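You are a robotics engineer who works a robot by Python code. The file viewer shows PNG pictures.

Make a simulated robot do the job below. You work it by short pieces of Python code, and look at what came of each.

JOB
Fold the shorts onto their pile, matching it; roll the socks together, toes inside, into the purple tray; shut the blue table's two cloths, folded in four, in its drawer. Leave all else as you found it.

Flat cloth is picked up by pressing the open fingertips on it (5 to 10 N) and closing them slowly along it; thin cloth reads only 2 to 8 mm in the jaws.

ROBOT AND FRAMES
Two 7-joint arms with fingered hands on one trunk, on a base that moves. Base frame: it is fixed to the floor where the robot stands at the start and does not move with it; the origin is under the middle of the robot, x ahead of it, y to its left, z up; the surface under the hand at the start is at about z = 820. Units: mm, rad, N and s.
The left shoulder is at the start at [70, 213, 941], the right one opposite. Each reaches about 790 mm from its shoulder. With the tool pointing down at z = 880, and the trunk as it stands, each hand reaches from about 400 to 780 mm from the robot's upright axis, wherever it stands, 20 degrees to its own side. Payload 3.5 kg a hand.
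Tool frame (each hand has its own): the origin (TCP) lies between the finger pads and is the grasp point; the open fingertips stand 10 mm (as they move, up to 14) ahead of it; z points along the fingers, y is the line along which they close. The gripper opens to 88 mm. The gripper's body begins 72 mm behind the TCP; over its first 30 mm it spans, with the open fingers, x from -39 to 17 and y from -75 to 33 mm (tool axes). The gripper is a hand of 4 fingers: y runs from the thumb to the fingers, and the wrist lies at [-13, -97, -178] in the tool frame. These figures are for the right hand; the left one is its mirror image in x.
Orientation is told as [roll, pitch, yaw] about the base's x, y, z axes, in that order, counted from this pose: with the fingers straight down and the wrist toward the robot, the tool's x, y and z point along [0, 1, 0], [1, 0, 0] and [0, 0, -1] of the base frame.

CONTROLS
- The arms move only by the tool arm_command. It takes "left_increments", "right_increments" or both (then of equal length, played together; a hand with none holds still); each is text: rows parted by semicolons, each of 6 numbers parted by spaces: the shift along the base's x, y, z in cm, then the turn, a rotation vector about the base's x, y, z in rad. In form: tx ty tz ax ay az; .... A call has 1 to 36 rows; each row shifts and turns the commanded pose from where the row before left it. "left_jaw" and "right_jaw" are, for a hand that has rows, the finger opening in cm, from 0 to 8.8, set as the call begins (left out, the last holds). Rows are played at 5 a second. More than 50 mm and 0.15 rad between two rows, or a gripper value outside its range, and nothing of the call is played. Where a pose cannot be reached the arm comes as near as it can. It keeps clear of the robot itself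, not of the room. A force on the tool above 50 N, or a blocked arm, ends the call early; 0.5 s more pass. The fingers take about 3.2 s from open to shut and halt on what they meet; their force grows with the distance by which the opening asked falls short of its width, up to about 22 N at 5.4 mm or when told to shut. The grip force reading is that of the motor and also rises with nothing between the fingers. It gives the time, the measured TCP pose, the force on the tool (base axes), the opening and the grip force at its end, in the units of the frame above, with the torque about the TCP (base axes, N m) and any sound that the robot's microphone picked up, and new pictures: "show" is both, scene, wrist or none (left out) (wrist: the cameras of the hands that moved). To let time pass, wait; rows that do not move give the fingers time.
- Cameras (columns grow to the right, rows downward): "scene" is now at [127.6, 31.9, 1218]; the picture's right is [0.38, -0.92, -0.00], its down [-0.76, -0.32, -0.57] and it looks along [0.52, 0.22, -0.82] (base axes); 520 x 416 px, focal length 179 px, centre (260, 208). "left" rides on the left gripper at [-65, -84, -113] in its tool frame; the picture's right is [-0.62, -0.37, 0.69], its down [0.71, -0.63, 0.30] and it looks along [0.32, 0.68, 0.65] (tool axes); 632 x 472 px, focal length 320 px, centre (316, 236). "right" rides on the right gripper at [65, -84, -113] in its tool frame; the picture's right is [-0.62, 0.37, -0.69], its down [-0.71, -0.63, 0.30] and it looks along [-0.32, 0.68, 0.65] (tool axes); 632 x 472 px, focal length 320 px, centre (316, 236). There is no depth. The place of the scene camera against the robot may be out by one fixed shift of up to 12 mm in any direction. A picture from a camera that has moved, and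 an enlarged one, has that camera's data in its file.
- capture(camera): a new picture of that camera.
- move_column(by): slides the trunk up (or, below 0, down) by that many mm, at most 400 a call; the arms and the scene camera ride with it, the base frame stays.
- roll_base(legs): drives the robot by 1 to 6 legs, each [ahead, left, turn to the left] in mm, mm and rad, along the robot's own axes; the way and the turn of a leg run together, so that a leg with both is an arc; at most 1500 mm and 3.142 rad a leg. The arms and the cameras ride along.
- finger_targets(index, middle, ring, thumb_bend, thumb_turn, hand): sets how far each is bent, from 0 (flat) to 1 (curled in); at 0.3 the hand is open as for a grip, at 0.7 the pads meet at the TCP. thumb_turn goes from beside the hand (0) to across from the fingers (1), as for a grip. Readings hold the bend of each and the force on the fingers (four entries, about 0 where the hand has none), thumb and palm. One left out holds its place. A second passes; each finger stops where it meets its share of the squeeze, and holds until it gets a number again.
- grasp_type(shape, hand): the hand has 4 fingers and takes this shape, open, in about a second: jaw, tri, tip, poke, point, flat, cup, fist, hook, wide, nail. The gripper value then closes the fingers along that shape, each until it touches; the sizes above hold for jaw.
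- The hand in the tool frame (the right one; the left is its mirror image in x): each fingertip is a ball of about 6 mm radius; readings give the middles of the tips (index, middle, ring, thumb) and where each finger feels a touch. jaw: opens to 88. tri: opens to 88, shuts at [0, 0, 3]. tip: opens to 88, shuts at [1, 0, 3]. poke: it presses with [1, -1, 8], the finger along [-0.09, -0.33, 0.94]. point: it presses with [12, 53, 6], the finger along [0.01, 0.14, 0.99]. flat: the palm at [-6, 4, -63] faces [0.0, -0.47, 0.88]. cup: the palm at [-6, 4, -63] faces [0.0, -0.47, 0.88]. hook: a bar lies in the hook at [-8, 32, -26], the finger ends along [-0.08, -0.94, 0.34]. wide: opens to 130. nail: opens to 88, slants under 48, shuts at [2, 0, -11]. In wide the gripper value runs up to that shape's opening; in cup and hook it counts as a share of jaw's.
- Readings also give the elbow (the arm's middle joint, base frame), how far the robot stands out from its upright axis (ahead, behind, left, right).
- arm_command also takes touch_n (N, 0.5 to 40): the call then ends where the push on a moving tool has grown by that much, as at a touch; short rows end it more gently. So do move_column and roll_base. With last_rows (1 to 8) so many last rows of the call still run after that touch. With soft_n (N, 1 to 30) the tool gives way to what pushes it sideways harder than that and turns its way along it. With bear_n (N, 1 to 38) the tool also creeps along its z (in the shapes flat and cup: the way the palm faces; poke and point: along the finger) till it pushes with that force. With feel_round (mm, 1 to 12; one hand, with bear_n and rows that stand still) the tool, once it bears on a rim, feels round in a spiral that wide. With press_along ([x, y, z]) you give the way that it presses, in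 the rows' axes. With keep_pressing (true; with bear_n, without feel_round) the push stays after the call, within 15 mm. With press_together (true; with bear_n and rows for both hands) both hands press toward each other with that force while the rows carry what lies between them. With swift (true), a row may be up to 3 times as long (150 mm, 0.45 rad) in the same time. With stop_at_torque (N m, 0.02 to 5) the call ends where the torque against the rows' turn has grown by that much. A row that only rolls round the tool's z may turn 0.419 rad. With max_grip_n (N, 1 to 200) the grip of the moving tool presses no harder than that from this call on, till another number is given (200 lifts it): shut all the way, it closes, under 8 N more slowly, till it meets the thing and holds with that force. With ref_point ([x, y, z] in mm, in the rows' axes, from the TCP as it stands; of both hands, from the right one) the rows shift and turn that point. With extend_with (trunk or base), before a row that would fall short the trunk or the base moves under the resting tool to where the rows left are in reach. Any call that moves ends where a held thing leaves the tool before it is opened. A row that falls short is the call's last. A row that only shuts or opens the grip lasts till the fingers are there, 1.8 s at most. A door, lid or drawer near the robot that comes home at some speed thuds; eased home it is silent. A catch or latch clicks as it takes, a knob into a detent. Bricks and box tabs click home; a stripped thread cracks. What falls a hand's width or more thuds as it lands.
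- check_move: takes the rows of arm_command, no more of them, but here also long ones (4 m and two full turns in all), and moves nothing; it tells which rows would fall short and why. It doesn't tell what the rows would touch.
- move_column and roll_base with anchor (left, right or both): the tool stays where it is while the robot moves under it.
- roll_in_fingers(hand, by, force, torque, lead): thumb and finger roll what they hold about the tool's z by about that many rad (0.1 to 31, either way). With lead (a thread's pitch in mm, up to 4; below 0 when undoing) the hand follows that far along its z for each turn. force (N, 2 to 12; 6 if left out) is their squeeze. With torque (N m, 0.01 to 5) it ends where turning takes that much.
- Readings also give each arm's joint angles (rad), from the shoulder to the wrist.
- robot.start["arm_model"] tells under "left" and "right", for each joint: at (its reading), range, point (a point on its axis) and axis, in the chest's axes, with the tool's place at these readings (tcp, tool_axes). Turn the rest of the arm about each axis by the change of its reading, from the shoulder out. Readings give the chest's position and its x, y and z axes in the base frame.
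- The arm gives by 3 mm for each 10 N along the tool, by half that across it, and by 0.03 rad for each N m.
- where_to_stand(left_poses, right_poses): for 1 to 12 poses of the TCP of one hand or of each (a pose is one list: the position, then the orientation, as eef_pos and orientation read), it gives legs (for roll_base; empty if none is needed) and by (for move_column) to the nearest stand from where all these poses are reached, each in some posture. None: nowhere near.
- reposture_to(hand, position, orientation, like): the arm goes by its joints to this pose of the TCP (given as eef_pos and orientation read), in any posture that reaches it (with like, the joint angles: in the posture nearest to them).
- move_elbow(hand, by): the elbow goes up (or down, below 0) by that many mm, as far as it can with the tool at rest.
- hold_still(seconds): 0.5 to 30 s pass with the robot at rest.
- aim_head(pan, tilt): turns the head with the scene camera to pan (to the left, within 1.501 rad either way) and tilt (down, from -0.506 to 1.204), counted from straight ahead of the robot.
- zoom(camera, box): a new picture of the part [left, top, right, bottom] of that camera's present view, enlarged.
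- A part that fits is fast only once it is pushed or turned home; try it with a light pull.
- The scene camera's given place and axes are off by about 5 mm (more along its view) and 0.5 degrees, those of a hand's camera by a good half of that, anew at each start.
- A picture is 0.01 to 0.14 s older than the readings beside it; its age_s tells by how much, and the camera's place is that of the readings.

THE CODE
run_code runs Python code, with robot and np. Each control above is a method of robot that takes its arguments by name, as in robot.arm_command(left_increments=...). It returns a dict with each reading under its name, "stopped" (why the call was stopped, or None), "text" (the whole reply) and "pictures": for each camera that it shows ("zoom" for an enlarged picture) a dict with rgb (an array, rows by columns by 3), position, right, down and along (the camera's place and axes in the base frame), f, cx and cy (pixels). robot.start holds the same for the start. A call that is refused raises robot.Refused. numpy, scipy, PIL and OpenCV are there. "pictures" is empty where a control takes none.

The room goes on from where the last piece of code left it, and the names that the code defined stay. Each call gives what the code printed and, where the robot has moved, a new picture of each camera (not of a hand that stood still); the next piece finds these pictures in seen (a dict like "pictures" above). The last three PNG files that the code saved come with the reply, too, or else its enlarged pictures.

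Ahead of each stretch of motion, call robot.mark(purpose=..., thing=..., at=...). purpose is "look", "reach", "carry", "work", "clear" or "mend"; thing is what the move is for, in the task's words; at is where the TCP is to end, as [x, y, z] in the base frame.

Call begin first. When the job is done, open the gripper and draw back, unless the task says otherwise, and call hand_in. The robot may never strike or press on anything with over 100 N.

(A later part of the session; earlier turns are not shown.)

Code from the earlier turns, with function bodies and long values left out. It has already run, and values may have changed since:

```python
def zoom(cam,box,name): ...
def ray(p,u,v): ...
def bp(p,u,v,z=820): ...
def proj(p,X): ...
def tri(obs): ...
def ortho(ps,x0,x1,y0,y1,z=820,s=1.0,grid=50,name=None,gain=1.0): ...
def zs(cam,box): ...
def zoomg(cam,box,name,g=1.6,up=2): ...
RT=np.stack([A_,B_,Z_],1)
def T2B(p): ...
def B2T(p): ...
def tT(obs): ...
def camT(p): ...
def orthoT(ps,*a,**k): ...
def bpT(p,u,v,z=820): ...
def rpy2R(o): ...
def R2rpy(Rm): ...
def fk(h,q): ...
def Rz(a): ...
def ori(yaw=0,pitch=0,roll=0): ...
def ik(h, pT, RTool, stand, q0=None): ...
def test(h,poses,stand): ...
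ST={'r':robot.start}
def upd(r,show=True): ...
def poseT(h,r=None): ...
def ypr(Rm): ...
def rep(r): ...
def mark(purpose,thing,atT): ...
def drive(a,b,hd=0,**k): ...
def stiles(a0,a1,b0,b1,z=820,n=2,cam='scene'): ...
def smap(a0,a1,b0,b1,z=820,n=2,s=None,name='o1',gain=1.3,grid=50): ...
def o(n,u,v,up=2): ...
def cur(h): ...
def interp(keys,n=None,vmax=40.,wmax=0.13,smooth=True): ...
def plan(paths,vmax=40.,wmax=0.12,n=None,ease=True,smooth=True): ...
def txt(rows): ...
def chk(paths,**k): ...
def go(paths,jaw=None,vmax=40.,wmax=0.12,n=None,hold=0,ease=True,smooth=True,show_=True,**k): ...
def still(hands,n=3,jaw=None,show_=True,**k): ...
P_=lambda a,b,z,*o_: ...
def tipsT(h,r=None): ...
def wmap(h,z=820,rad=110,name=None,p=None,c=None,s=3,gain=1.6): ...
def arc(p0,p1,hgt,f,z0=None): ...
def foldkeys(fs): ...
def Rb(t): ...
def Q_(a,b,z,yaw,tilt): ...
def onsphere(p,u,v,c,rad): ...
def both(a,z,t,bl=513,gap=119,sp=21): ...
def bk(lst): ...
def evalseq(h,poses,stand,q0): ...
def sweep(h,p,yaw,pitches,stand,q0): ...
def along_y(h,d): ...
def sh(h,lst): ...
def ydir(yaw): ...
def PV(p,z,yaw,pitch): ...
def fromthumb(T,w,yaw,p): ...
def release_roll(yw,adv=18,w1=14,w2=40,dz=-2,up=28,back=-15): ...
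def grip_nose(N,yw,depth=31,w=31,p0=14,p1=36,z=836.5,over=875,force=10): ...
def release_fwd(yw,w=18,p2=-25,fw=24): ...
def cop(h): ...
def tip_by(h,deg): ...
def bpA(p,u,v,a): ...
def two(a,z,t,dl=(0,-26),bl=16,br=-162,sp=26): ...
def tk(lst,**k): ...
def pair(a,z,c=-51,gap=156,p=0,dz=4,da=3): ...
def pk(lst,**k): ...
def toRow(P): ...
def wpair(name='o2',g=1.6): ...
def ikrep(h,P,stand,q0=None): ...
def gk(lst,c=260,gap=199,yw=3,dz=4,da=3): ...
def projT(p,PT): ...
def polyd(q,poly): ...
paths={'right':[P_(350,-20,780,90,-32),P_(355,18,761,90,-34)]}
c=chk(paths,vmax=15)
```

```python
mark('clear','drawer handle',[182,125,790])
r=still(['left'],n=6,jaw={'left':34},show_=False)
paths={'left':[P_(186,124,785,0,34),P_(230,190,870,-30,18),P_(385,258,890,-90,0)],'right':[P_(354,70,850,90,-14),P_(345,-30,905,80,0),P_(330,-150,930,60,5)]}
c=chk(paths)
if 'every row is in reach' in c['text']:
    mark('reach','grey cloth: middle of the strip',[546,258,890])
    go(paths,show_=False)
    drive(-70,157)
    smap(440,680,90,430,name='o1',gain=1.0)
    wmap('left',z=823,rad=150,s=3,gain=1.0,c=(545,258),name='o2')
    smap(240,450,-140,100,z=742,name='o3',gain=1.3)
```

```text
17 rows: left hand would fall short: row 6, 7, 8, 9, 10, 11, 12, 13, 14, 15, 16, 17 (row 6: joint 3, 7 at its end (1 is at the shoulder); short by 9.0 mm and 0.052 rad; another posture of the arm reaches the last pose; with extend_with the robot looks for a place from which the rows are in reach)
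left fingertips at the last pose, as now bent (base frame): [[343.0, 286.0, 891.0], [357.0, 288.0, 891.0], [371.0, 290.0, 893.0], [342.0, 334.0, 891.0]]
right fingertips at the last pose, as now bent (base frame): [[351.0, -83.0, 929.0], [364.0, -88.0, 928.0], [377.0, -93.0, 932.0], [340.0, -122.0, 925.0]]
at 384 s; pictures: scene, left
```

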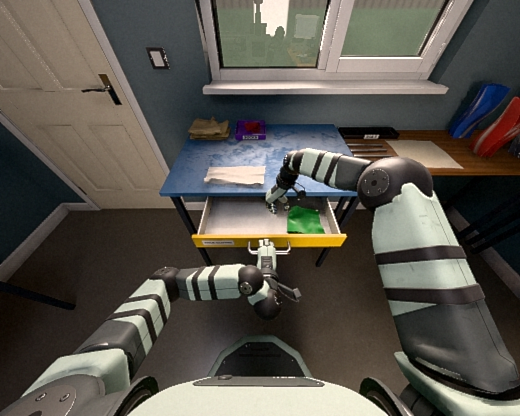

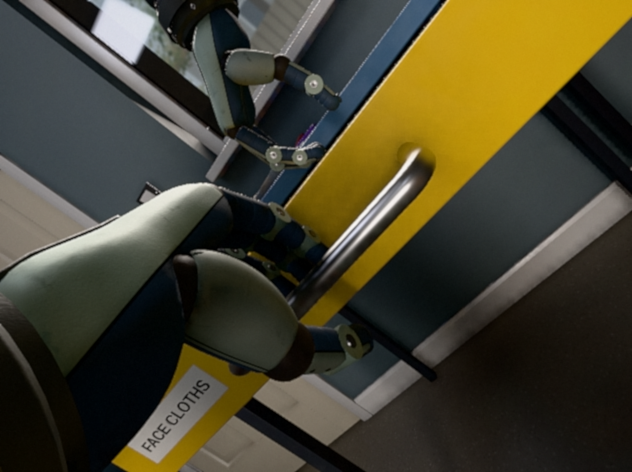

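```python
print(poseT('left')[0],ST['r']['left_joint angles'])
cands=[[P_(190,124,785,0,30),P_(260,150,860,0,10),P_(330,210,890,-35,0),P_(385,258,890,-90,0)],
       [P_(190,124,785,0,28),P_(215,124,850,0,5),P_(340,180,895,-10,0),P_(385,258,890,-90,0)],
       [P_(190,124,785,0,30),P_(300,130,860,0,25),P_(380,200,895,-20,10),P_(385,258,890,-90,0)]]
for cnd in cands:
    chk({'left':cnd})
```

```text
[209.44556028 122.1589427  753.8       ] [0.857, 0.197, 1.733, 2.032, 1.077, 1.99, -0.702]
20 rows: left hand would fall short: row 8, 9, 10, 11, 12, 13, 14, 15, 16, 17, 18, 19, 20 (row 8: joint 3, 7 at its end (1 is at the shoulder); short by 19.0 mm and 0.105 rad; another posture of the arm reaches the last pose; with extend_with the robot looks for a place from which the rows are in reach)
left fingertips at the last pose, as now bent (base frame): [[343.0, 286.0, 890.0], [357.0, 288.0, 890.0], [371.0, 290.0, 893.0], [341.0, 333.0, 890.0]]
22 rows: left hand would fall short: row 5, 9, 10, 11, 12, 13, 14, 15, 16, 17, 18, 19, 20, 21, 22 (row 5: joint 6 at its end (1 is at the shoulder); short by 16.0 mm and 0.105 rad; another posture of the arm reaches the last pose; with extend_with the robot looks for a place from which the rows are in reach)
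left fingertips at the last pose, as now bent (base frame): [[343.0, 286.0, 890.0], [357.0, 288.0, 890.0], [371.0, 290.0, 893.0], [341.0, 334.0, 890.0]]
21 rows: left hand would fall short: row 8, 9, 10, 11, 12, 13, 14, 15, 16, 17, 18, 19, 20, 21 (row 8: joint 3, 7 at its end (1 is at the shoulder); short by 20.0 mm and 0.07 rad; another posture of the arm reaches the last pose; with extend_with the robot looks for a place from which the rows are in reach)
left fingertips at the last pose, as now bent (base frame): [[343.0, 286.0, 890.0], [357.0, 288.0, 890.0], [371.0, 290.0, 893.0], [341.0, 333.0, 890.0]]
at 384 s; pictures: scene
```

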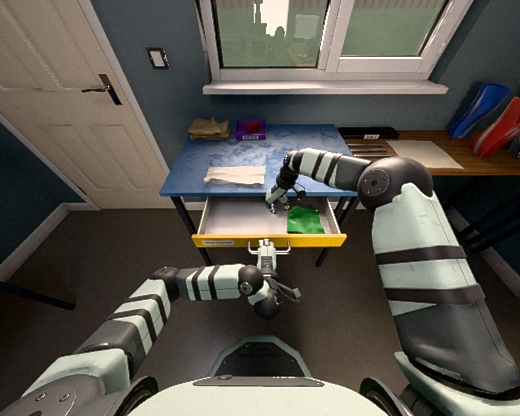

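```python
paths={'left':[P_(189,124,783,0,32),P_(198,128,835,0,26)],'right':[P_(352,60,865,88,-12),P_(335,-90,920,70,3)]}
c=chk(paths)
if 'every row is in reach' in c['text']:
    mark('clear','drawer handle',[198,128,835])
    go(paths)
    st=(-225,150,0,1028)
    q0=np.array(ST['r']['left_joint angles'])
    q1=ikrep('left',P_(385,258,900,-90,0),st,np.array([1.85,0.25,0.62,0.8,0.03,-1.15,-1.63]))
    for s_ in np.linspace(0,1,9):
        x,Rm,pts=fk('left',q0+(q1-q0)*s_)
        print(np.round(x+np.array([st[0],st[1],st[3]])),ypr(Rm),np.round(pts[5]+np.array([st[0],st[1],st[3]])))
```

```text
7 rows: every row is in reach
left fingertips at the last pose, as now bent (base frame): [[200.0, 153.0, 846.0], [198.0, 167.0, 846.0], [195.0, 181.0, 849.0], [157.0, 152.0, 825.0]]
right fingertips at the last pose, as now bent (base frame): [[344.0, -23.0, 918.0], [358.0, -26.0, 917.0], [371.0, -29.0, 921.0], [340.0, -64.0, 915.0]]
t 385.5 stopped: None
  left [197.7 128.7 839. ] [ 0. 26. -0.] F [-0.2  0.1 -0.3] w 33.5 g 0.1 ff [0.0, 0.1, 0.0, 0.1, 0.1, 0.0] q [ 0.71  0.15  2.1   2.26  0.65  2.01 -1.52]
  right [334.6 -90.6 919.6] [70.1  3.1  0.1] F [-1.   0.  -0.2] w 26.3 g 0.1 ff [0.0, 0.1, 0.0, 0.0, 0.0, 0.1] q [ 2.37  0.67  0.45  1.4   0.16 -0.93 -1.53]
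  base [-231.  157.] -0.002 chest z 1027.7
  > left joints allow a turn about the tool's z of: [0.524, 0.0]
  > right joints allow a turn about the tool's z of: [2.967, -1.222]
left [385. 258. 900.] [-90.  -0.   0.] err 0.0 0.0 margin 0.65 [ 2.02  0.24  0.57  0.88 -0.1  -1.19 -1.43] elbow [ 115.  418. 1132.] wrist [ 398.  355. 1078.]
[195. 126. 842.] [ 0.1 26.3 -0.1] [ 30. 139. 958.]
[204.  46. 812.] [-17.3  25.   -1.5] [ 53. 111. 932.]
[211.  -4. 776.] [-31.7  23.1  -2.5] [ 87.  97. 901.]
[229. -22. 743.] [-43.7  21.2  -3.4] [134. 102. 873.]
[262. -11. 725.] [-54.2  19.5  -3.7] [193. 126. 859.]
[304.  27. 730.] [-64.   17.5  -3.1] [260. 167. 869.]
[346.  87. 761.] [-73.6  14.3  -1.6] [324. 224. 909.]
[377. 165. 819.] [-82.5   8.7  -0.2] [374. 289. 980.]
[385. 258. 900.] [-90.   0.   0.] [ 398.  355. 1078.]
at 386 s; pictures: scene, right, left
```

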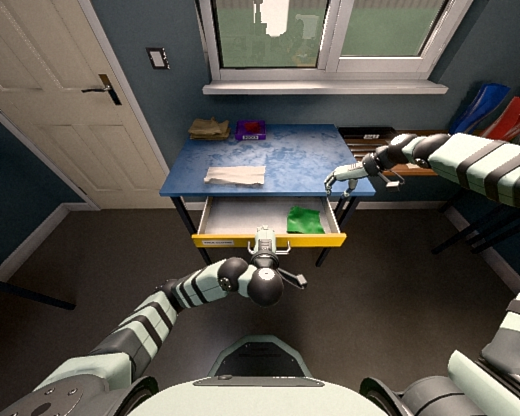

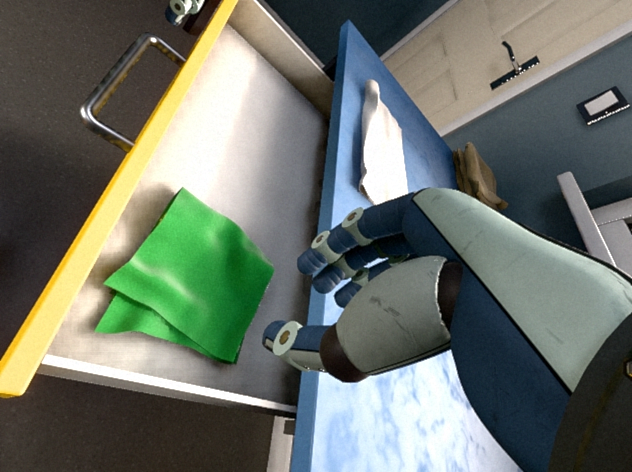

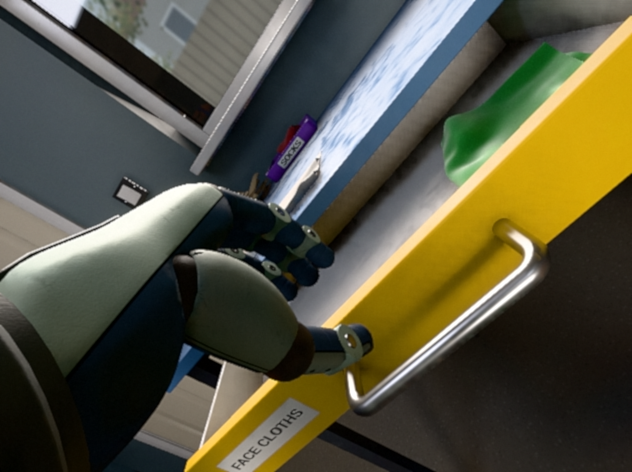

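```python
print(B2T(ST['r']['left_elbow']) if 'left_elbow' in ST['r'] else [l for l in ST['r']['text'].split('\n') if 'elbow' in l])
q=ikrep('left',poseT('left'),st,np.array([2.3,0.0,0.9,2.1,1.2,0.7,0.7]))
mark('reach','grey cloth: middle of the strip',[546,258,890])
r=upd(robot.move_elbow(hand='left',by=260))
print([l for l in r['text'].split('\n') if 'elbow' in l])
c=chk({'left':[P_(270,190,880,-30,14),P_(385,258,890,-90,0)]})
```

```text
[ 47.03589013 386.0060557  813.1       ]
left [198. 129. 839.] [ 0. 26. -0.] err 2.5 1.3 margin 0.00 [ 2.28 -0.4   1.04  2.22  1.47  0.5   1.11] elbow [  50.  224. 1189.] wrist [ 37. 144. 961.]
t 387.3 stopped: None
  left [197.1 127.7 838.8] [-0.3 25.8  0.1] F [ 0.   0.2 -0.3] w 33.5 g 0.0 ff [0.1, 0.0, 0.1, 0.0, 0.0, 0.1] q [ 1.5   0.21  1.18  2.26 -0.72  2.02 -1.84]
  right [334.5 -91.3 919.2] [70.1  3.1  0.2] F [-0.7 -0.1 -0.2] w 26.3 g 0.1 ff [0.0, 0.1, 0.1, 0.1, 0.0, 0.1] q [ 2.37  0.67  0.45  1.4   0.16 -0.93 -1.53]
  base [-231.  157.] -0.002 chest z 1027.0
  > left hand out of reach, approached as far as the arm can: row 1
['left_elbow: [78.9, 414.9, 994.9]', 'right_elbow: [59.9, -226.9, 1180.0]']
16 rows: left hand would fall short: row 4, 5, 6, 7, 8, 9, 10, 11, 12, 13, 14, 15, 16 (row 4: joint 7 at its end (1 is at the shoulder); short by 8.0 mm and 0.035 rad; another posture of the arm reaches the last pose; with extend_with the robot looks for a place from which the rows are in reach)
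left fingertips at the last pose, as now bent (base frame): [[344.0, 286.0, 887.0], [358.0, 288.0, 887.0], [371.0, 290.0, 890.0], [342.0, 334.0, 887.0]]
at 387 s; pictures: scene
```

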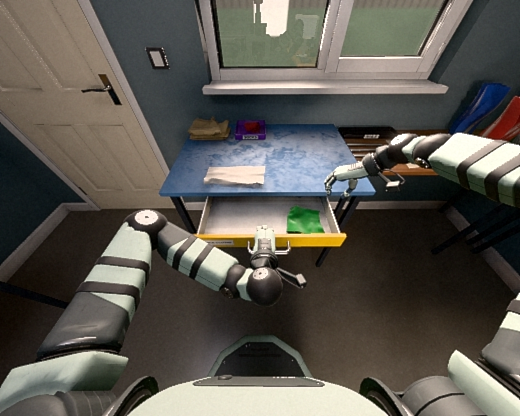

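```python
q0=np.array(ST['r']['left_joint angles']); off=np.array([st[0],st[1],st[3]])
def simj(q0,q1,n=9):
    for s_ in np.linspace(0,1,n):
        x,Rm,pts=fk('left',q0+(q1-q0)*s_)
        print('   ',np.round(x+off),ypr(Rm),np.round(pts[5]+off))
for P,qg in ((P_(385,258,900,-90,0),[1.85,0.25,0.62,0.8,0.03,-1.15,-1.63]),(P_(270,260,900,-35,15),[2.2,0.6,0.7,2.0,0.1,0.4,-1.1]),(P_(260,250,900,-20,25),[2.1,0.7,0.7,2.2,0.0,0.9,-1.1]),(P_(270,290,900,-50,15),[2.2,0.8,0.7,2.0,0.0,0.3,-1.4])):
    q1=ikrep('left',P,st,np.array(qg)); simj(q0,q1)
```

```text
left [385. 258. 900.] [-90.  -0.   0.] err 0.0 0.0 margin 0.65 [ 2.02  0.24  0.57  0.88 -0.1  -1.19 -1.43] elbow [ 115.  418. 1132.] wrist [ 398.  355. 1078.]
    [194. 126. 842.] [-0.3 26.1  0.1] [ 29. 139. 959.]
    [257.  80. 858.] [-12.4  39.   -0. ] [ 77. 132. 936.]
    [304.  45. 869.] [-31.1  47.1   7.3] [130. 137. 919.]
    [338.  26. 868.] [-53.3  47.6  18.5] [187. 154. 913.]
    [364.  29. 858.] [-71.   41.1  25.3] [244. 180. 919.]
    [385.  59. 846.] [-81.5  30.9  25. ] [297. 216. 939.]
    [398. 113. 844.] [-86.9  19.7  19.5] [342. 259. 973.]
    [399. 183. 860.] [-89.3   9.1  10.7] [ 377.  306. 1020.]
    [385. 258. 900.] [-90.   0.   0.] [ 398.  355. 1078.]
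left [270. 260. 900.] [-35.  15.   0.] err 0.0 0.0 margin 0.33 [ 2.42  0.77  0.72  2.19  0.38  0.22 -0.88] elbow [   6.  555. 1184.] wrist [ 163.  350. 1047.]
    [194. 126. 842.] [-0.3 26.1  0.1] [ 29. 139. 959.]
    [232. 118. 874.] [-7.2 37.1  0. ] [ 50. 154. 957.]
    [257. 113. 898.] [-16.9  44.1   2.9] [ 73. 173. 959.]
    [274. 114. 913.] [-27.9  46.5   7.6] [ 96. 196. 965.]
    [284. 124. 918.] [-36.9  44.5  11.3] [117. 222. 976.]
    [291. 145. 915.] [-41.8  39.4  12. ] [135. 251. 990.]
    [292. 177. 910.] [-42.5  32.3   9.8] [ 149.  283. 1008.]
    [285. 217. 904.] [-39.9  24.1   5.5] [ 159.  316. 1027.]
    [270. 260. 900.] [-35.  15.  -0.] [ 163.  350. 1047.]
left [260. 250. 900.] [-20.  25.   0.] err 0.0 0.0 margin 0.14 [ 2.41  0.66  0.74  2.38  0.5   0.72 -0.51] elbow [  22.  528. 1196.] wrist [ 111.  318. 1020.]
    [194. 126. 842.] [-0.3 26.1  0.1] [ 29. 139. 959.]
    [222. 122. 872.] [-4.5 36.2 -1.4] [ 41. 153. 958.]
    [240. 118. 895.] [-10.6  43.2  -1.1] [ 54. 170. 959.]
    [250. 119. 910.] [-17.8  46.5   0.7] [ 67. 189. 962.]
    [257. 127. 916.] [-24.3  46.5   2.8] [ 81. 212. 968.]
    [262. 144. 915.] [-28.2  43.5   3.9] [ 92. 236. 978.]
    [265. 171. 911.] [-28.7  38.4   3.5] [102. 262. 990.]
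    [265. 207. 905.] [-25.8  32.    2. ] [ 108.  290. 1004.]
    [260. 250. 900.] [-20.  25.  -0.] [ 111.  318. 1020.]
left [270. 290. 900.] [-50.  15.   0.] err 0.0 0.0 margin 0.45 [ 2.41  0.92  0.67  2.07  0.29 -0.11 -1.24] elbow [ -12.  587. 1156.] wrist [ 190.  405. 1047.]
    [194. 126. 842.] [-0.3 26.1  0.1] [ 29. 139. 959.]
    [240. 121. 873.] [-9.3 37.5  2. ] [ 58. 158. 955.]
    [272. 120. 897.] [-21.9  44.2   7.8] [ 88. 182. 957.]
    [294. 126. 911.] [-35.4  45.6  15. ] [117. 211. 964.]
    [308. 143. 915.] [-45.8  42.4  19.6] [143. 244. 977.]
    [314. 170. 912.] [-51.5  36.6  19.7] [164. 282. 992.]
    [310. 207. 907.] [-53.2  29.5  15.9] [ 179.  322. 1011.]
    [296. 249. 901.] [-52.2  22.2   9.1] [ 188.  363. 1029.]
    [270. 290. 900.] [-50.  15.  -0.] [ 190.  405. 1047.]
at 387 s; pictures: none, as the robot has not moved
```

```python
print(np.round(R2rpy(RT@poseT('left')[1]),3),ST['r']['left_orientation'])
P=P_(270,260,900,-35,15)
ok=np.allclose(R2rpy(RT@poseT('left')[1]),ST['r']['left_orientation'],atol=0.01)
if ok:
    r=upd(robot.reposture_to(hand='left',position=[float(v) for v in T2B(P[0])],orientation=[float(v) for v in R2rpy(RT@P[1])],like=[2.42,0.77,0.72,2.19,0.38,0.22,-0.88]))
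    paths={'left':[P_(385,258,890,-90,0)]}
    c=chk(paths)
    if 'every row is in reach' in c['text']:
        go(paths,jaw={'left':62},show_=False)
        drive(-70,157)
        smap(440,680,90,430,name='o1',gain=1.0)
        wmap('left',z=823,rad=150,s=3,gain=1.0,c=(545,258),name='o2')
        smap(240,450,-140,100,z=742,name='o3',gain=1.3)
```

```text
[ 0.002 -0.45   0.133] [0.002, -0.45, 0.133]
t 390.0 stopped: None
  left [269.6 259.7 900.1] [-35.1  15.   -0.1] F [0.1 0.1 0.2] w 33.5 g 0.1 ff [0.0, 0.1, 0.0, 0.1, 0.0, 0.0] q [ 2.43  0.77  0.73  2.2   0.39  0.23 -0.87]
  right [334.4 -90.4 919.5] [70.2  3.1  0.1] F [-0.9  0.   0.1] w 26.3 g 0.1 ff [0.1, 0.0, 0.1, 0.0, 0.1, 0.0] q [ 2.37  0.67  0.45  1.4   0.16 -0.93 -1.53]
  base [-231.  157.] -0.002 chest z 1027.9
10 rows: every row is in reach
left fingertips at the last pose, as now bent (base frame): [[344.0, 286.0, 887.0], [358.0, 288.0, 887.0], [372.0, 290.0, 890.0], [342.0, 333.0, 887.0]]
t 394.8 stopped: None
  left [546.5 259.2 890.7] [-90.1  -0.    0.1] F [0.1 0.4 0.3] w 63.3 g 0.1 ff [0.0, 0.1, 0.1, 0.0, 0.0, 0.0] q [ 2.02  0.26  0.64  0.92  0.09 -1.15 -1.59]
  right [496.  -89.1 919.6] [70.3  3.1  0.1] F [-0.7 -0.1  0. ] w 26.3 g 0.1 ff [0.1, 0.0, 0.0, 0.0, 0.1, 0.0] q [ 2.37  0.67  0.45  1.4   0.16 -0.93 -1.53]
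  base [-66. 154.] 0.001 chest z 1028.0
at 395 s; pictures: scene, right, left, o1.png, o2.png, o3.png
```

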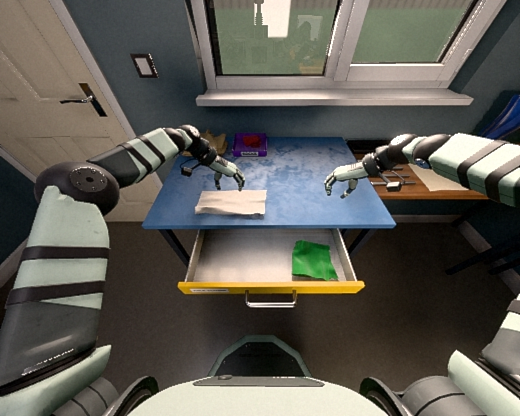

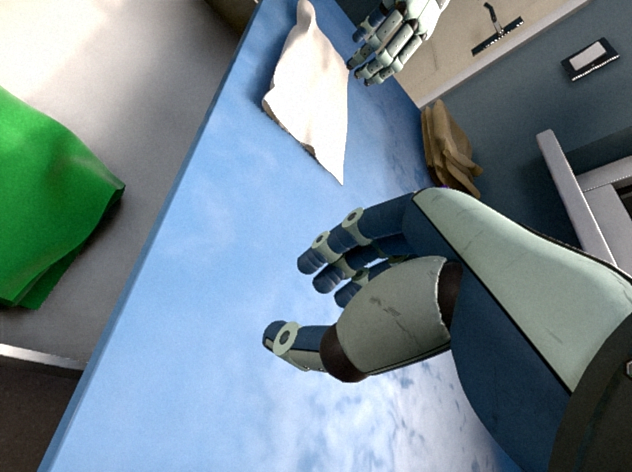

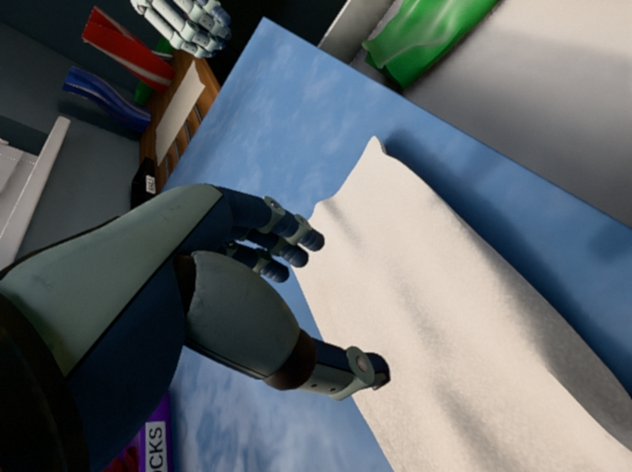

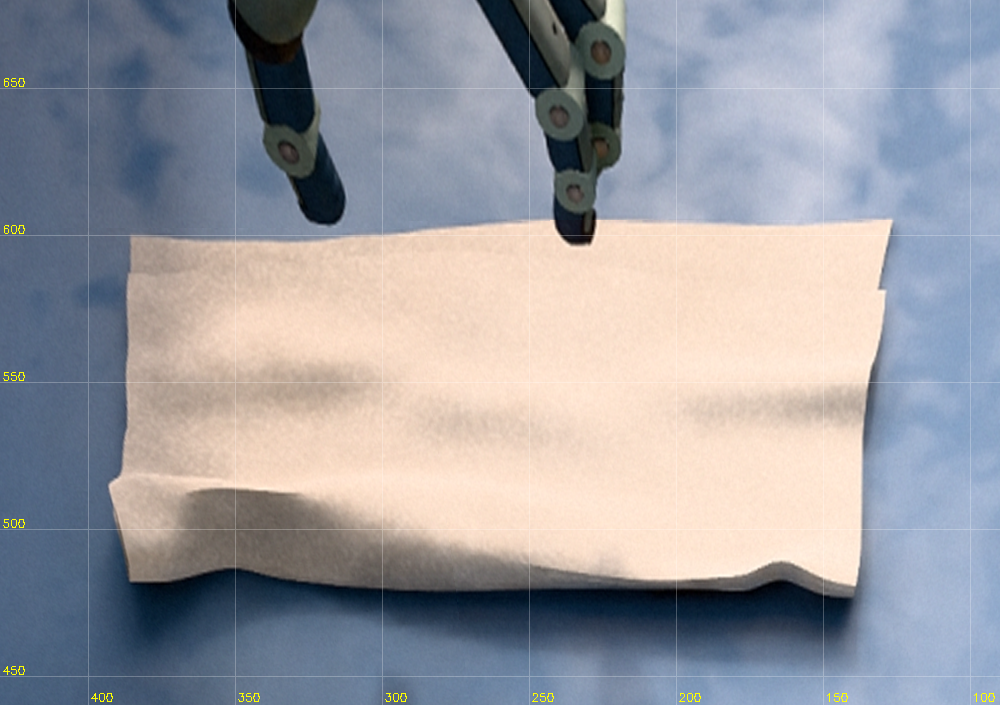

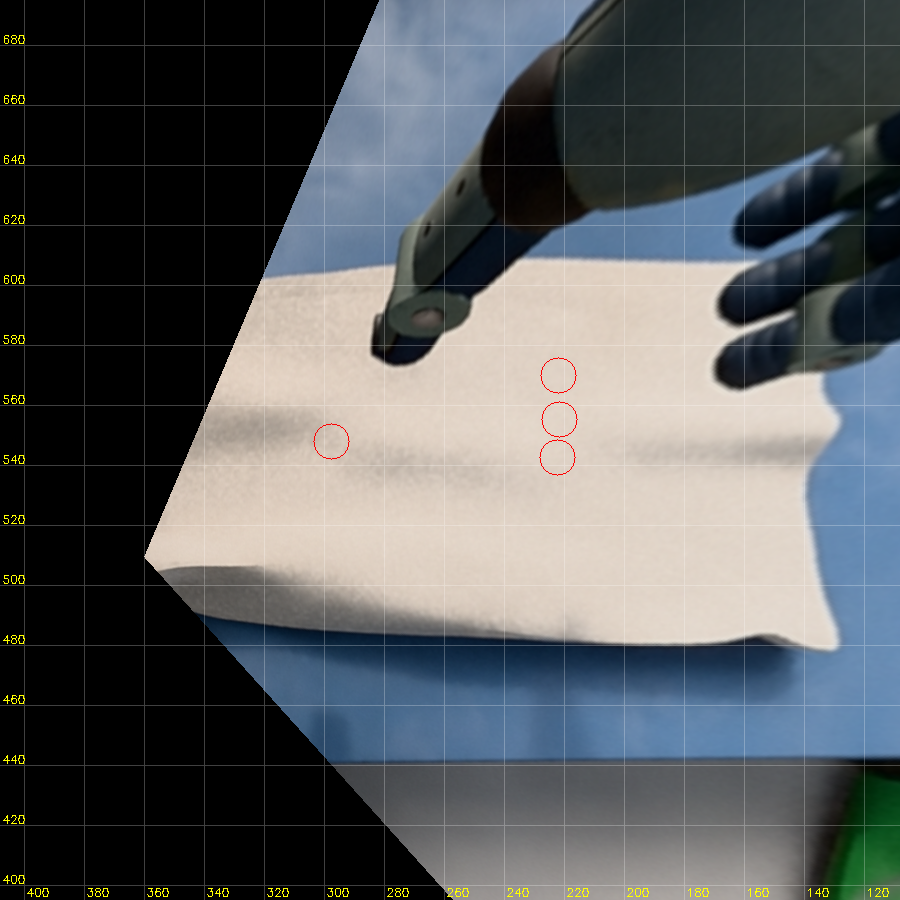

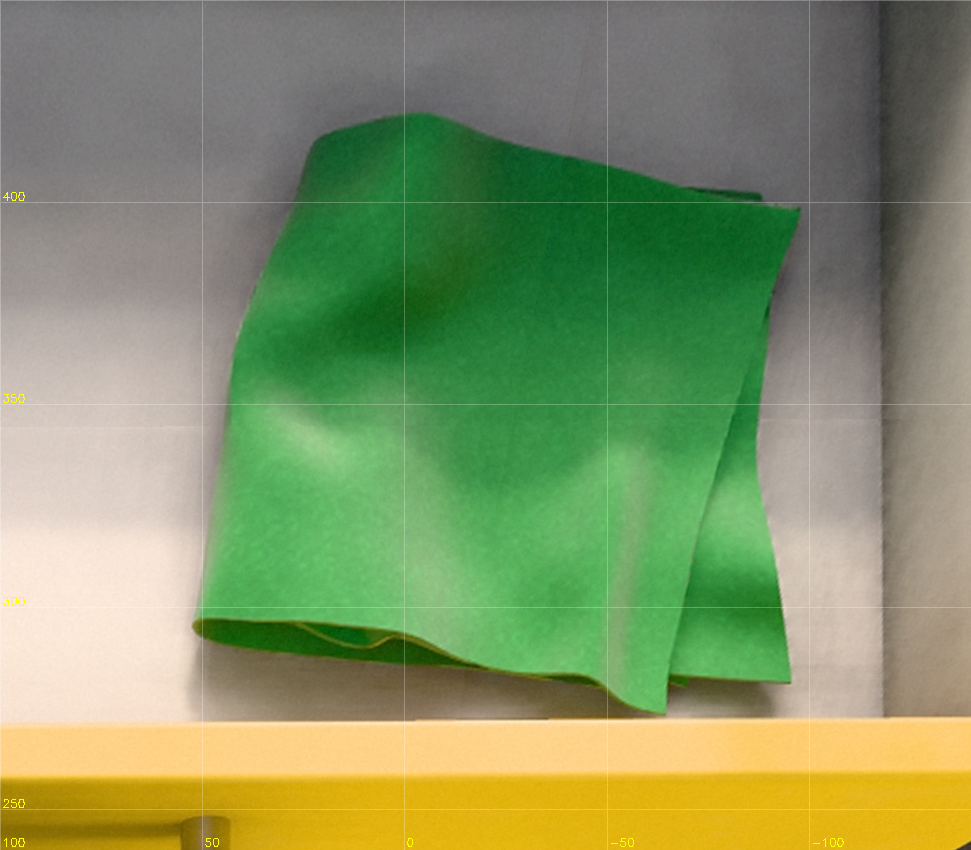

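```python
mark('reach','grey cloth: middle of the strip',[547,260,831])
go({'left':[P_(547,260,834,-90,0)]},vmax=16,show_=False)
still(['left'],n=4,bear_n=7,show_=False)
mark('work','grey cloth: second fold',[547,260,830])
r=still(['left'],n=13,jaw={'left':0},bear_n=7,max_grip_n=12)
print([l for l in ST['r']['text'].split('\n') if l.startswith('left_') and ('finger' in l or 'touch' in l or 'bend' in l)])
smap(440,680,110,410,name='o1',gain=0.95,n=2);
```

```text
t 403.0 stopped: None
  left [547.9 259.3 829.4] [-90.    0.1   0.3] F [0.7 0.  7. ] w 0.0 g 11.9 ff [0.0, 0.1, 0.0, 0.0, 0.0, 0.0] q [ 1.91  0.26  0.62  0.92  0.04 -1.06 -1.62]
  right [496.  -89.4 919.7] [70.3  3.1  0.1] F [-1.3  0.1  0.3] w 26.3 g 0.1 ff [0.1, 0.0, 0.1, 0.1, 0.0, 0.1] q [ 2.37  0.67  0.45  1.4   0.16 -0.93 -1.53]
  base [-66. 154.] 0.001 chest z 1028.0
  > left joints allow a turn about the tool's z of: [0.349, -2.618]
['left_bend: [0.7, 0.71, 0.71, 0.68, 1.0]', 'left_finger forces: [0.0, 0.1, 0.0, 0.0, 0.0, 0.0]', 'left_fingertips: [[-8.8, 2.3, 5.1], [8.1, 1.6, 3.3], [23.6, -1.0, 1.0], [0.1, -11.8, 3.3]]']
at 403 s; pictures: scene, left, o1.png
```

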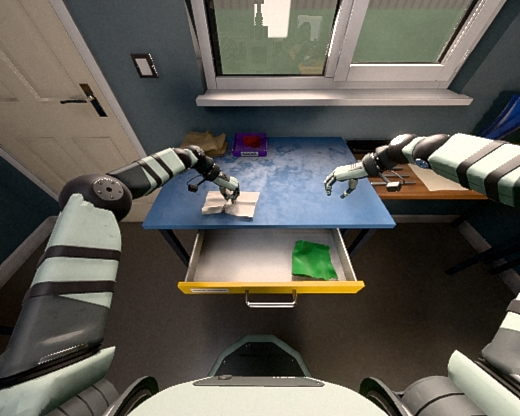

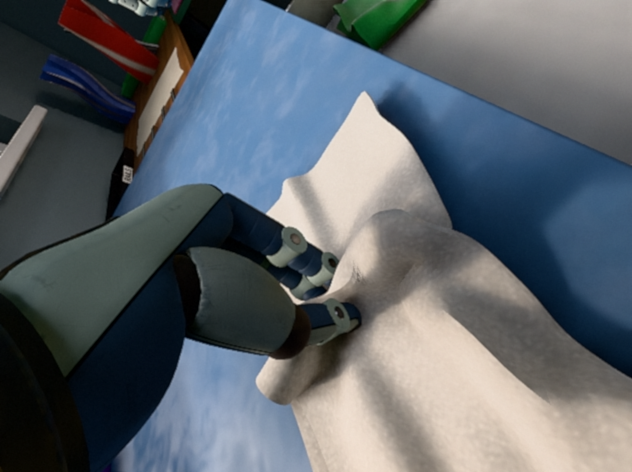

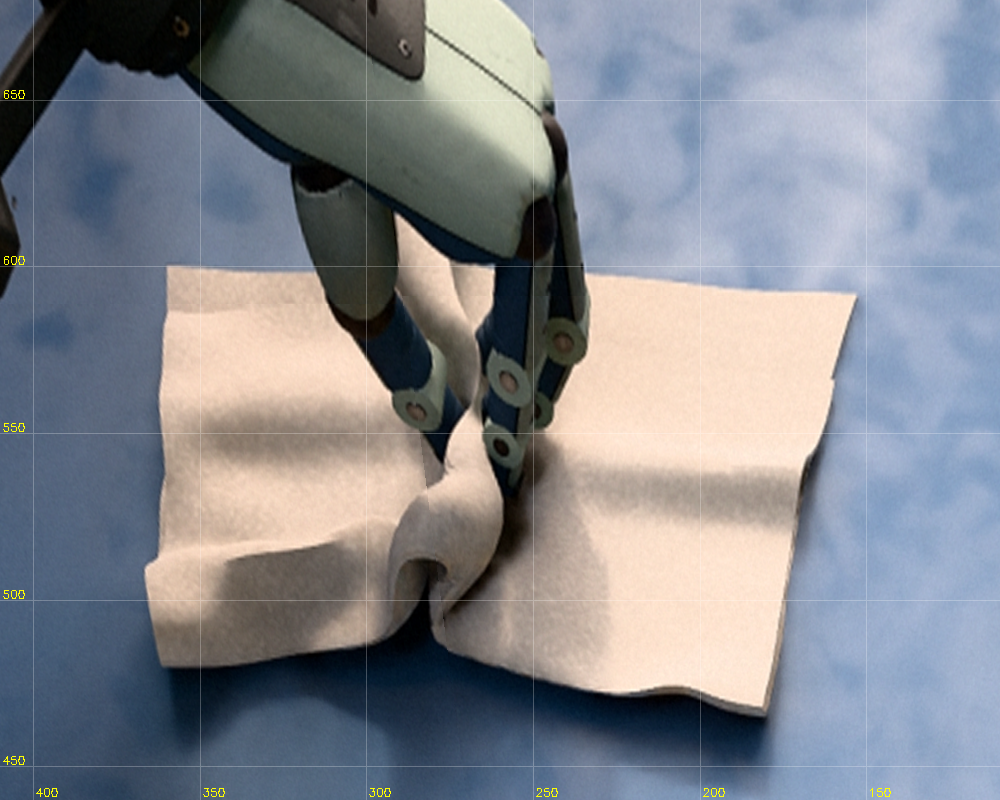

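```python
paths={'left':[P_(547,260,900,-90,0),P_(520,285,970,-90,0),P_(385,405,968,-90,-8)]}
c=chk(paths,vmax=30)
if 'every row is in reach' in c['text']:
    mark('carry','grey cloth into the drawer',[352,224,757])
    r=go(paths,vmax=30,hold=1)
    zoomg('scene',[100,170,220,266],'o1',g=1.2,up=2)
    chk({'left':[P_(352,437,925,-90,-14),P_(350,437,876,-90,-20),P_(350,377,832,-90,-30),P_(350,302,796,-90,-30),P_(350,224,757,-90,-34)]},vmax=28)
```

```text
13 rows: every row is in reach
left fingertips at the last pose, as now bent (base frame): [[316.0, 453.0, 960.0], [332.0, 455.0, 960.0], [347.0, 460.0, 963.0], [322.0, 468.0, 963.0]]
t 406.0 stopped: None
  left [383.5 406.  964.1] [-89.9  -8.   -0.1] F [-0.   0.5 -0.1] w 0.0 g 12.2 ff [0.1, 0.0, 0.0, 0.0, 0.1, 0.0] q [ 2.78  0.58  0.2   1.74  0.23 -1.09 -1.78]
  right [496.4 -88.7 919.6] [70.3  3.1  0.1] F [-0.3  0.1  0.2] w 26.3 g 0.0 ff [0.0, 0.0, 0.0, 0.0, 0.0, 0.1] q [ 2.37  0.67  0.45  1.4   0.16 -0.93 -1.53]
  base [-66. 154.] 0.001 chest z 1028.9
  > left joints allow a turn about the tool's z of: [1.92, -3.665]
15 rows: every row is in reach
left fingertips at the last pose, as now bent (base frame): [[308.0, 270.0, 754.0], [324.0, 272.0, 753.0], [339.0, 275.0, 757.0], [314.0, 281.0, 761.0]]
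at 407 s; pictures: scene, left, o1.png
```

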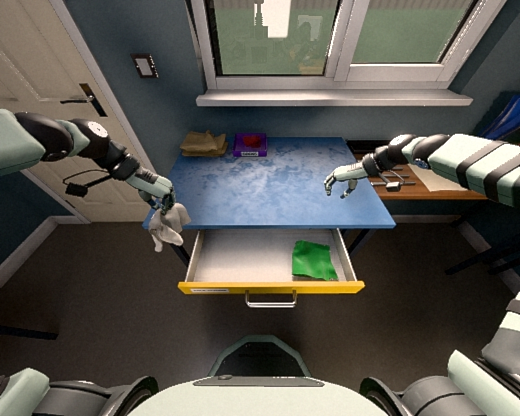

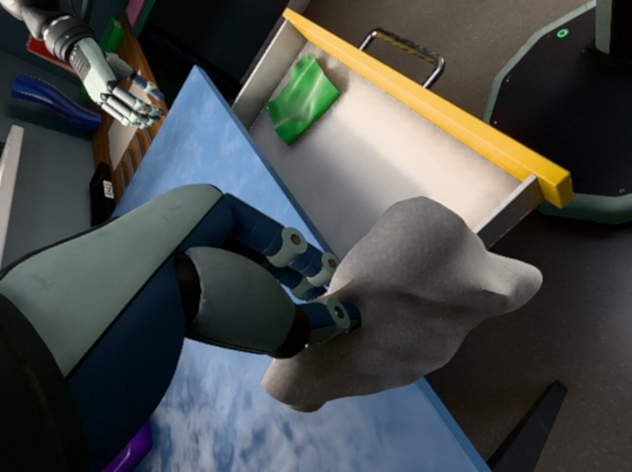

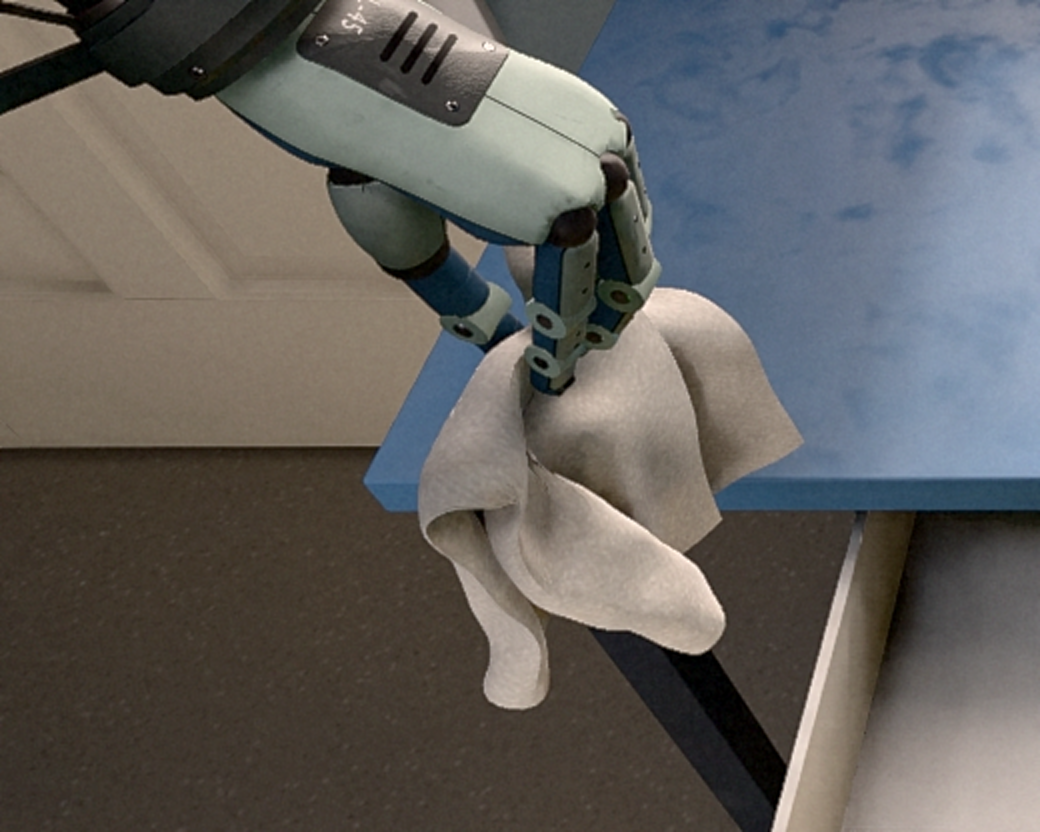

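```python
paths={'left':[P_(352,465,935,-90,-18),P_(349,470,868,-90,-28),P_(349,385,830,-90,-30),P_(349,302,796,-90,-30)]}
c=chk(paths,vmax=28)
if 'every row is in reach' in c['text']:
    r=go(paths,vmax=28)
    zoomg('scene',[140,210,260,306],'o1',g=1.2,up=2)
```

```text
13 rows: every row is in reach
left fingertips at the last pose, as now bent (base frame): [[296.0, 347.0, 792.0], [312.0, 349.0, 792.0], [328.0, 353.0, 796.0], [303.0, 359.0, 799.0]]
t 410.7 stopped: None
  left [349.1 302.2 796.1] [-90.1 -29.9  -0.3] F [-0.1  0.5  0.4] w 0.0 g 12.0 ff [0.0, 0.0, 0.1, 0.0, 0.1, 0.1] q [ 2.44  0.15  0.4   2.01  0.27 -0.45 -1.48]
  right [496.5 -89.4 919.4] [70.3  3.1  0.1] F [-1.   0.3  0.4] w 26.3 g 0.1 ff [0.0, 0.0, 0.0, 0.1, 0.0, 0.0] q [ 2.37  0.67  0.45  1.4   0.16 -0.93 -1.53]
  base [-66. 154.] 0.001 chest z 1028.5
  > left joints allow a turn about the tool's z of: [1.396, -1.396]
at 411 s; pictures: scene, left, o1.png
```

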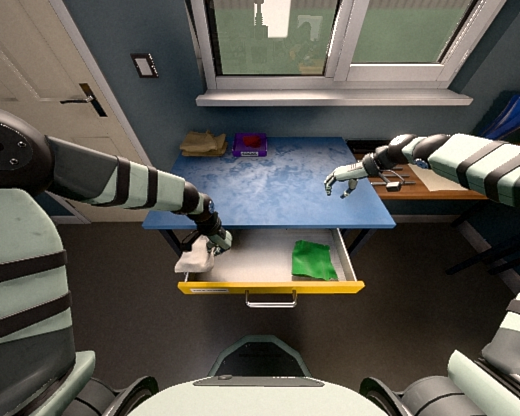

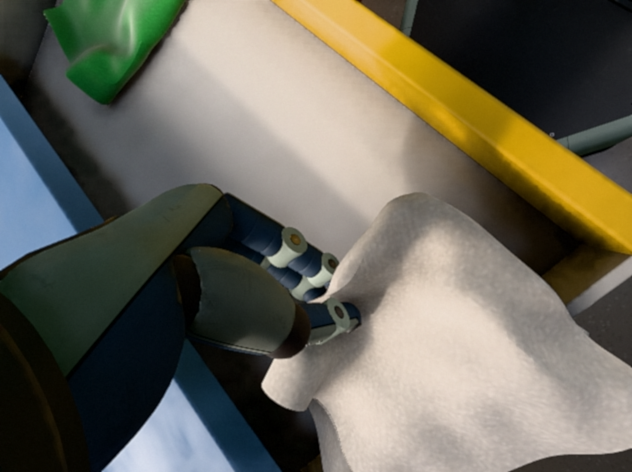

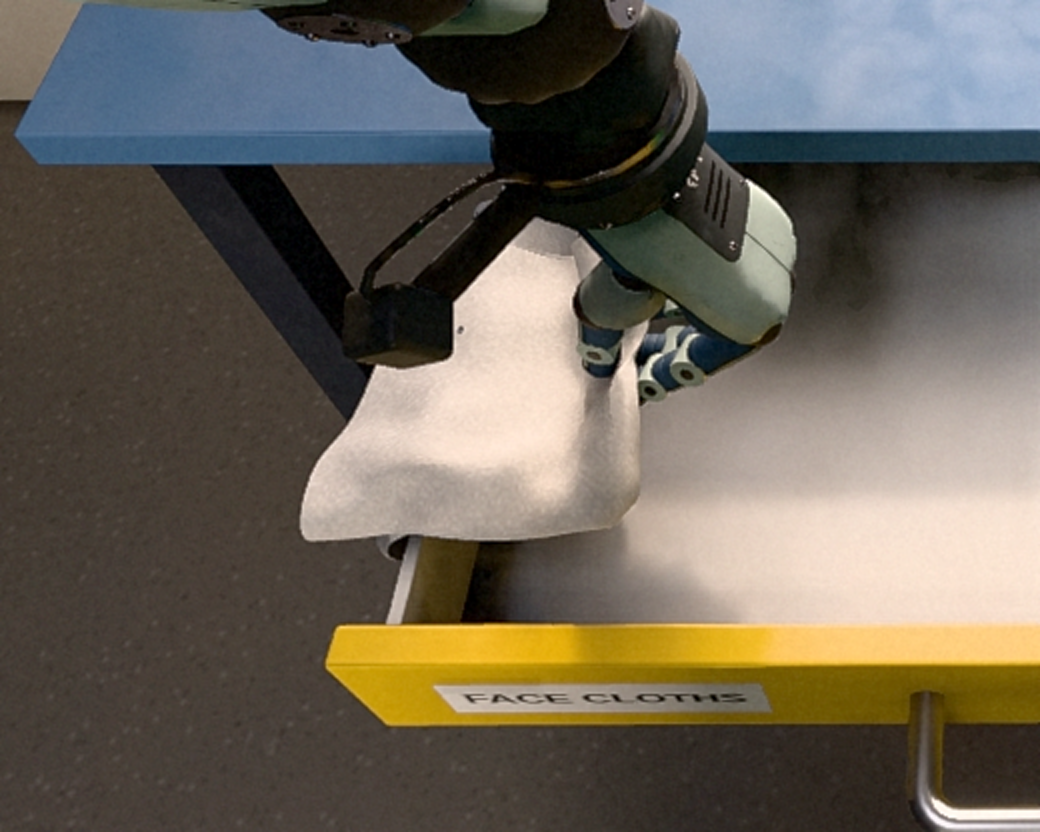

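```python
paths={'left':[P_(350,260,777,-90,-32),P_(351,216,758,-90,-34)]}
c=chk(paths,vmax=15)
if 'every row is in reach' in c['text']:
    r=go(paths,vmax=15)
    smap(240,450,160,400,z=742,name='o1',gain=1.1)
```

```text
8 rows: every row is in reach
left fingertips at the last pose, as now bent (base frame): [[310.0, 262.0, 754.0], [326.0, 265.0, 754.0], [341.0, 267.0, 758.0], [317.0, 274.0, 762.0]]
t 413.7 stopped: None
  left [351.5 216.3 758.4] [-90.  -33.9  -0.2] F [ 0.1  0.9 -0.1] w 0.0 g 11.9 ff [0.0, 0.0, 0.1, 0.0, 0.0, 0.0] q [ 2.28 -0.1   0.54  1.84  0.32 -0.44 -1.28]
  right [496.5 -89.5 919.3] [70.3  3.1  0.1] F [-0.7  0.3  0.6] w 26.3 g 0.0 ff [0.0, 0.0, 0.0, 0.0, 0.1, 0.0] q [ 2.37  0.67  0.45  1.4   0.16 -0.93 -1.53]
  base [-66. 154.] 0.001 chest z 1028.5
  > left joints allow a turn about the tool's z of: [1.047, -0.873]
at 415 s; pictures: scene, left, o1.png
```

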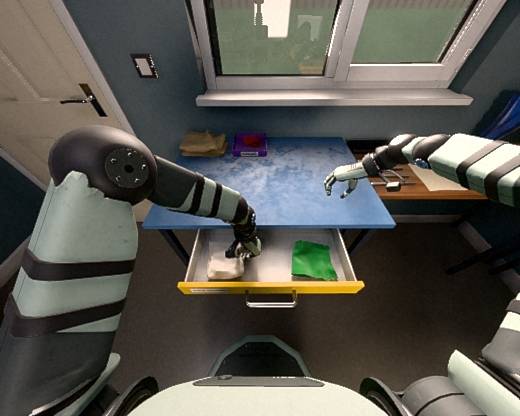

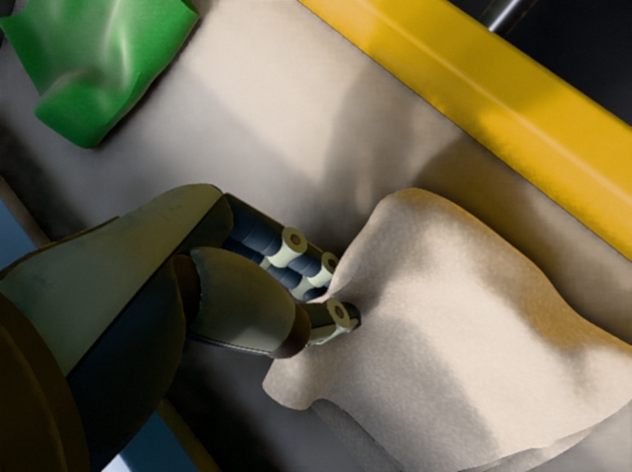

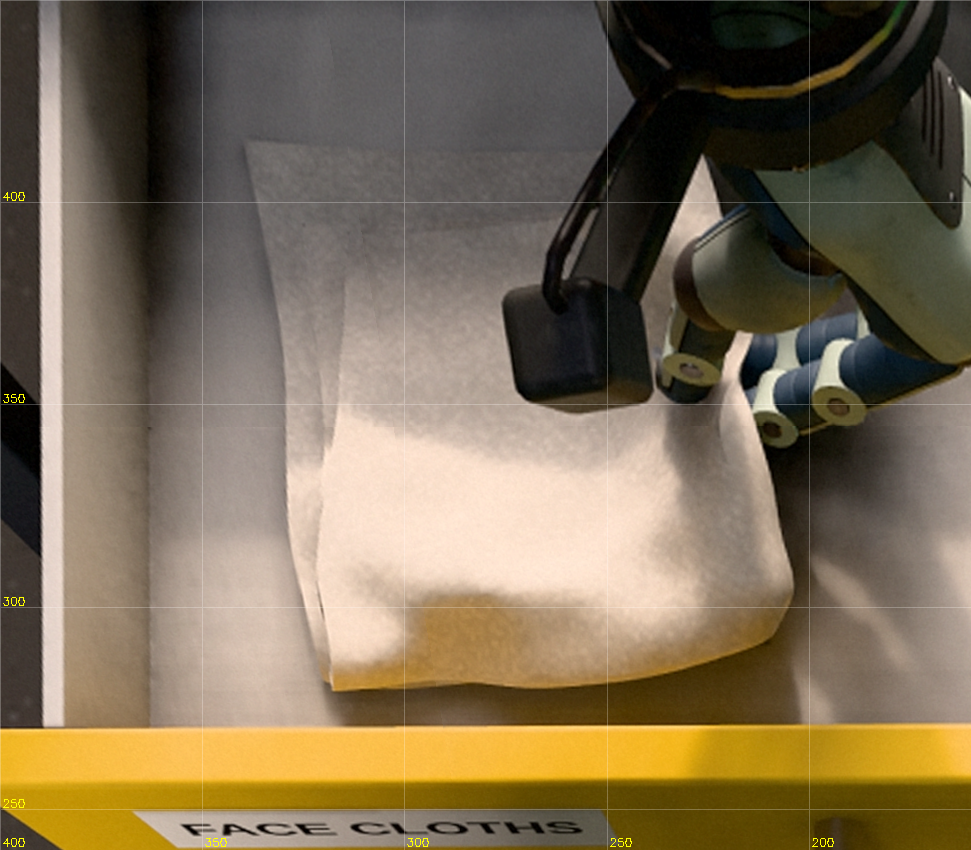

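```python
mark('clear','grey cloth: let go',[351,154,812])
r=go({'left':[P_(351,200,765,-90,-34)]},jaw={'left':28},n=5,ease=False,show_=False)
r=go({'left':[P_(351,172,775,-90,-30),P_(351,150,812,-90,-20)]},vmax=16)
smap(240,450,160,400,z=742,name='o1',gain=1.1);
```

```text
t 418.5 stopped: None
  left [350.9 149.5 812.1] [-90.  -20.2   0.4] F [0.1 0.2 0.1] w 29.1 g 0.1 ff [0.0, 0.1, 0.0, 0.0, 0.0, 0.0] q [ 2.34  0.01  0.69  1.84  0.26 -0.46 -1.23]
  right [496.5 -89.5 919.4] [70.3  3.1  0.1] F [-0.9 -0.4  0.2] w 26.3 g 0.0 ff [0.0, 0.1, 0.0, 0.1, 0.1, 0.1] q [ 2.37  0.67  0.45  1.4   0.16 -0.93 -1.53]
  base [-66. 154.] 0.001 chest z 1028.0
  > left joints allow a turn about the tool's z of: [1.222, -1.047]
at 418 s; pictures: scene, left, o1.png
```

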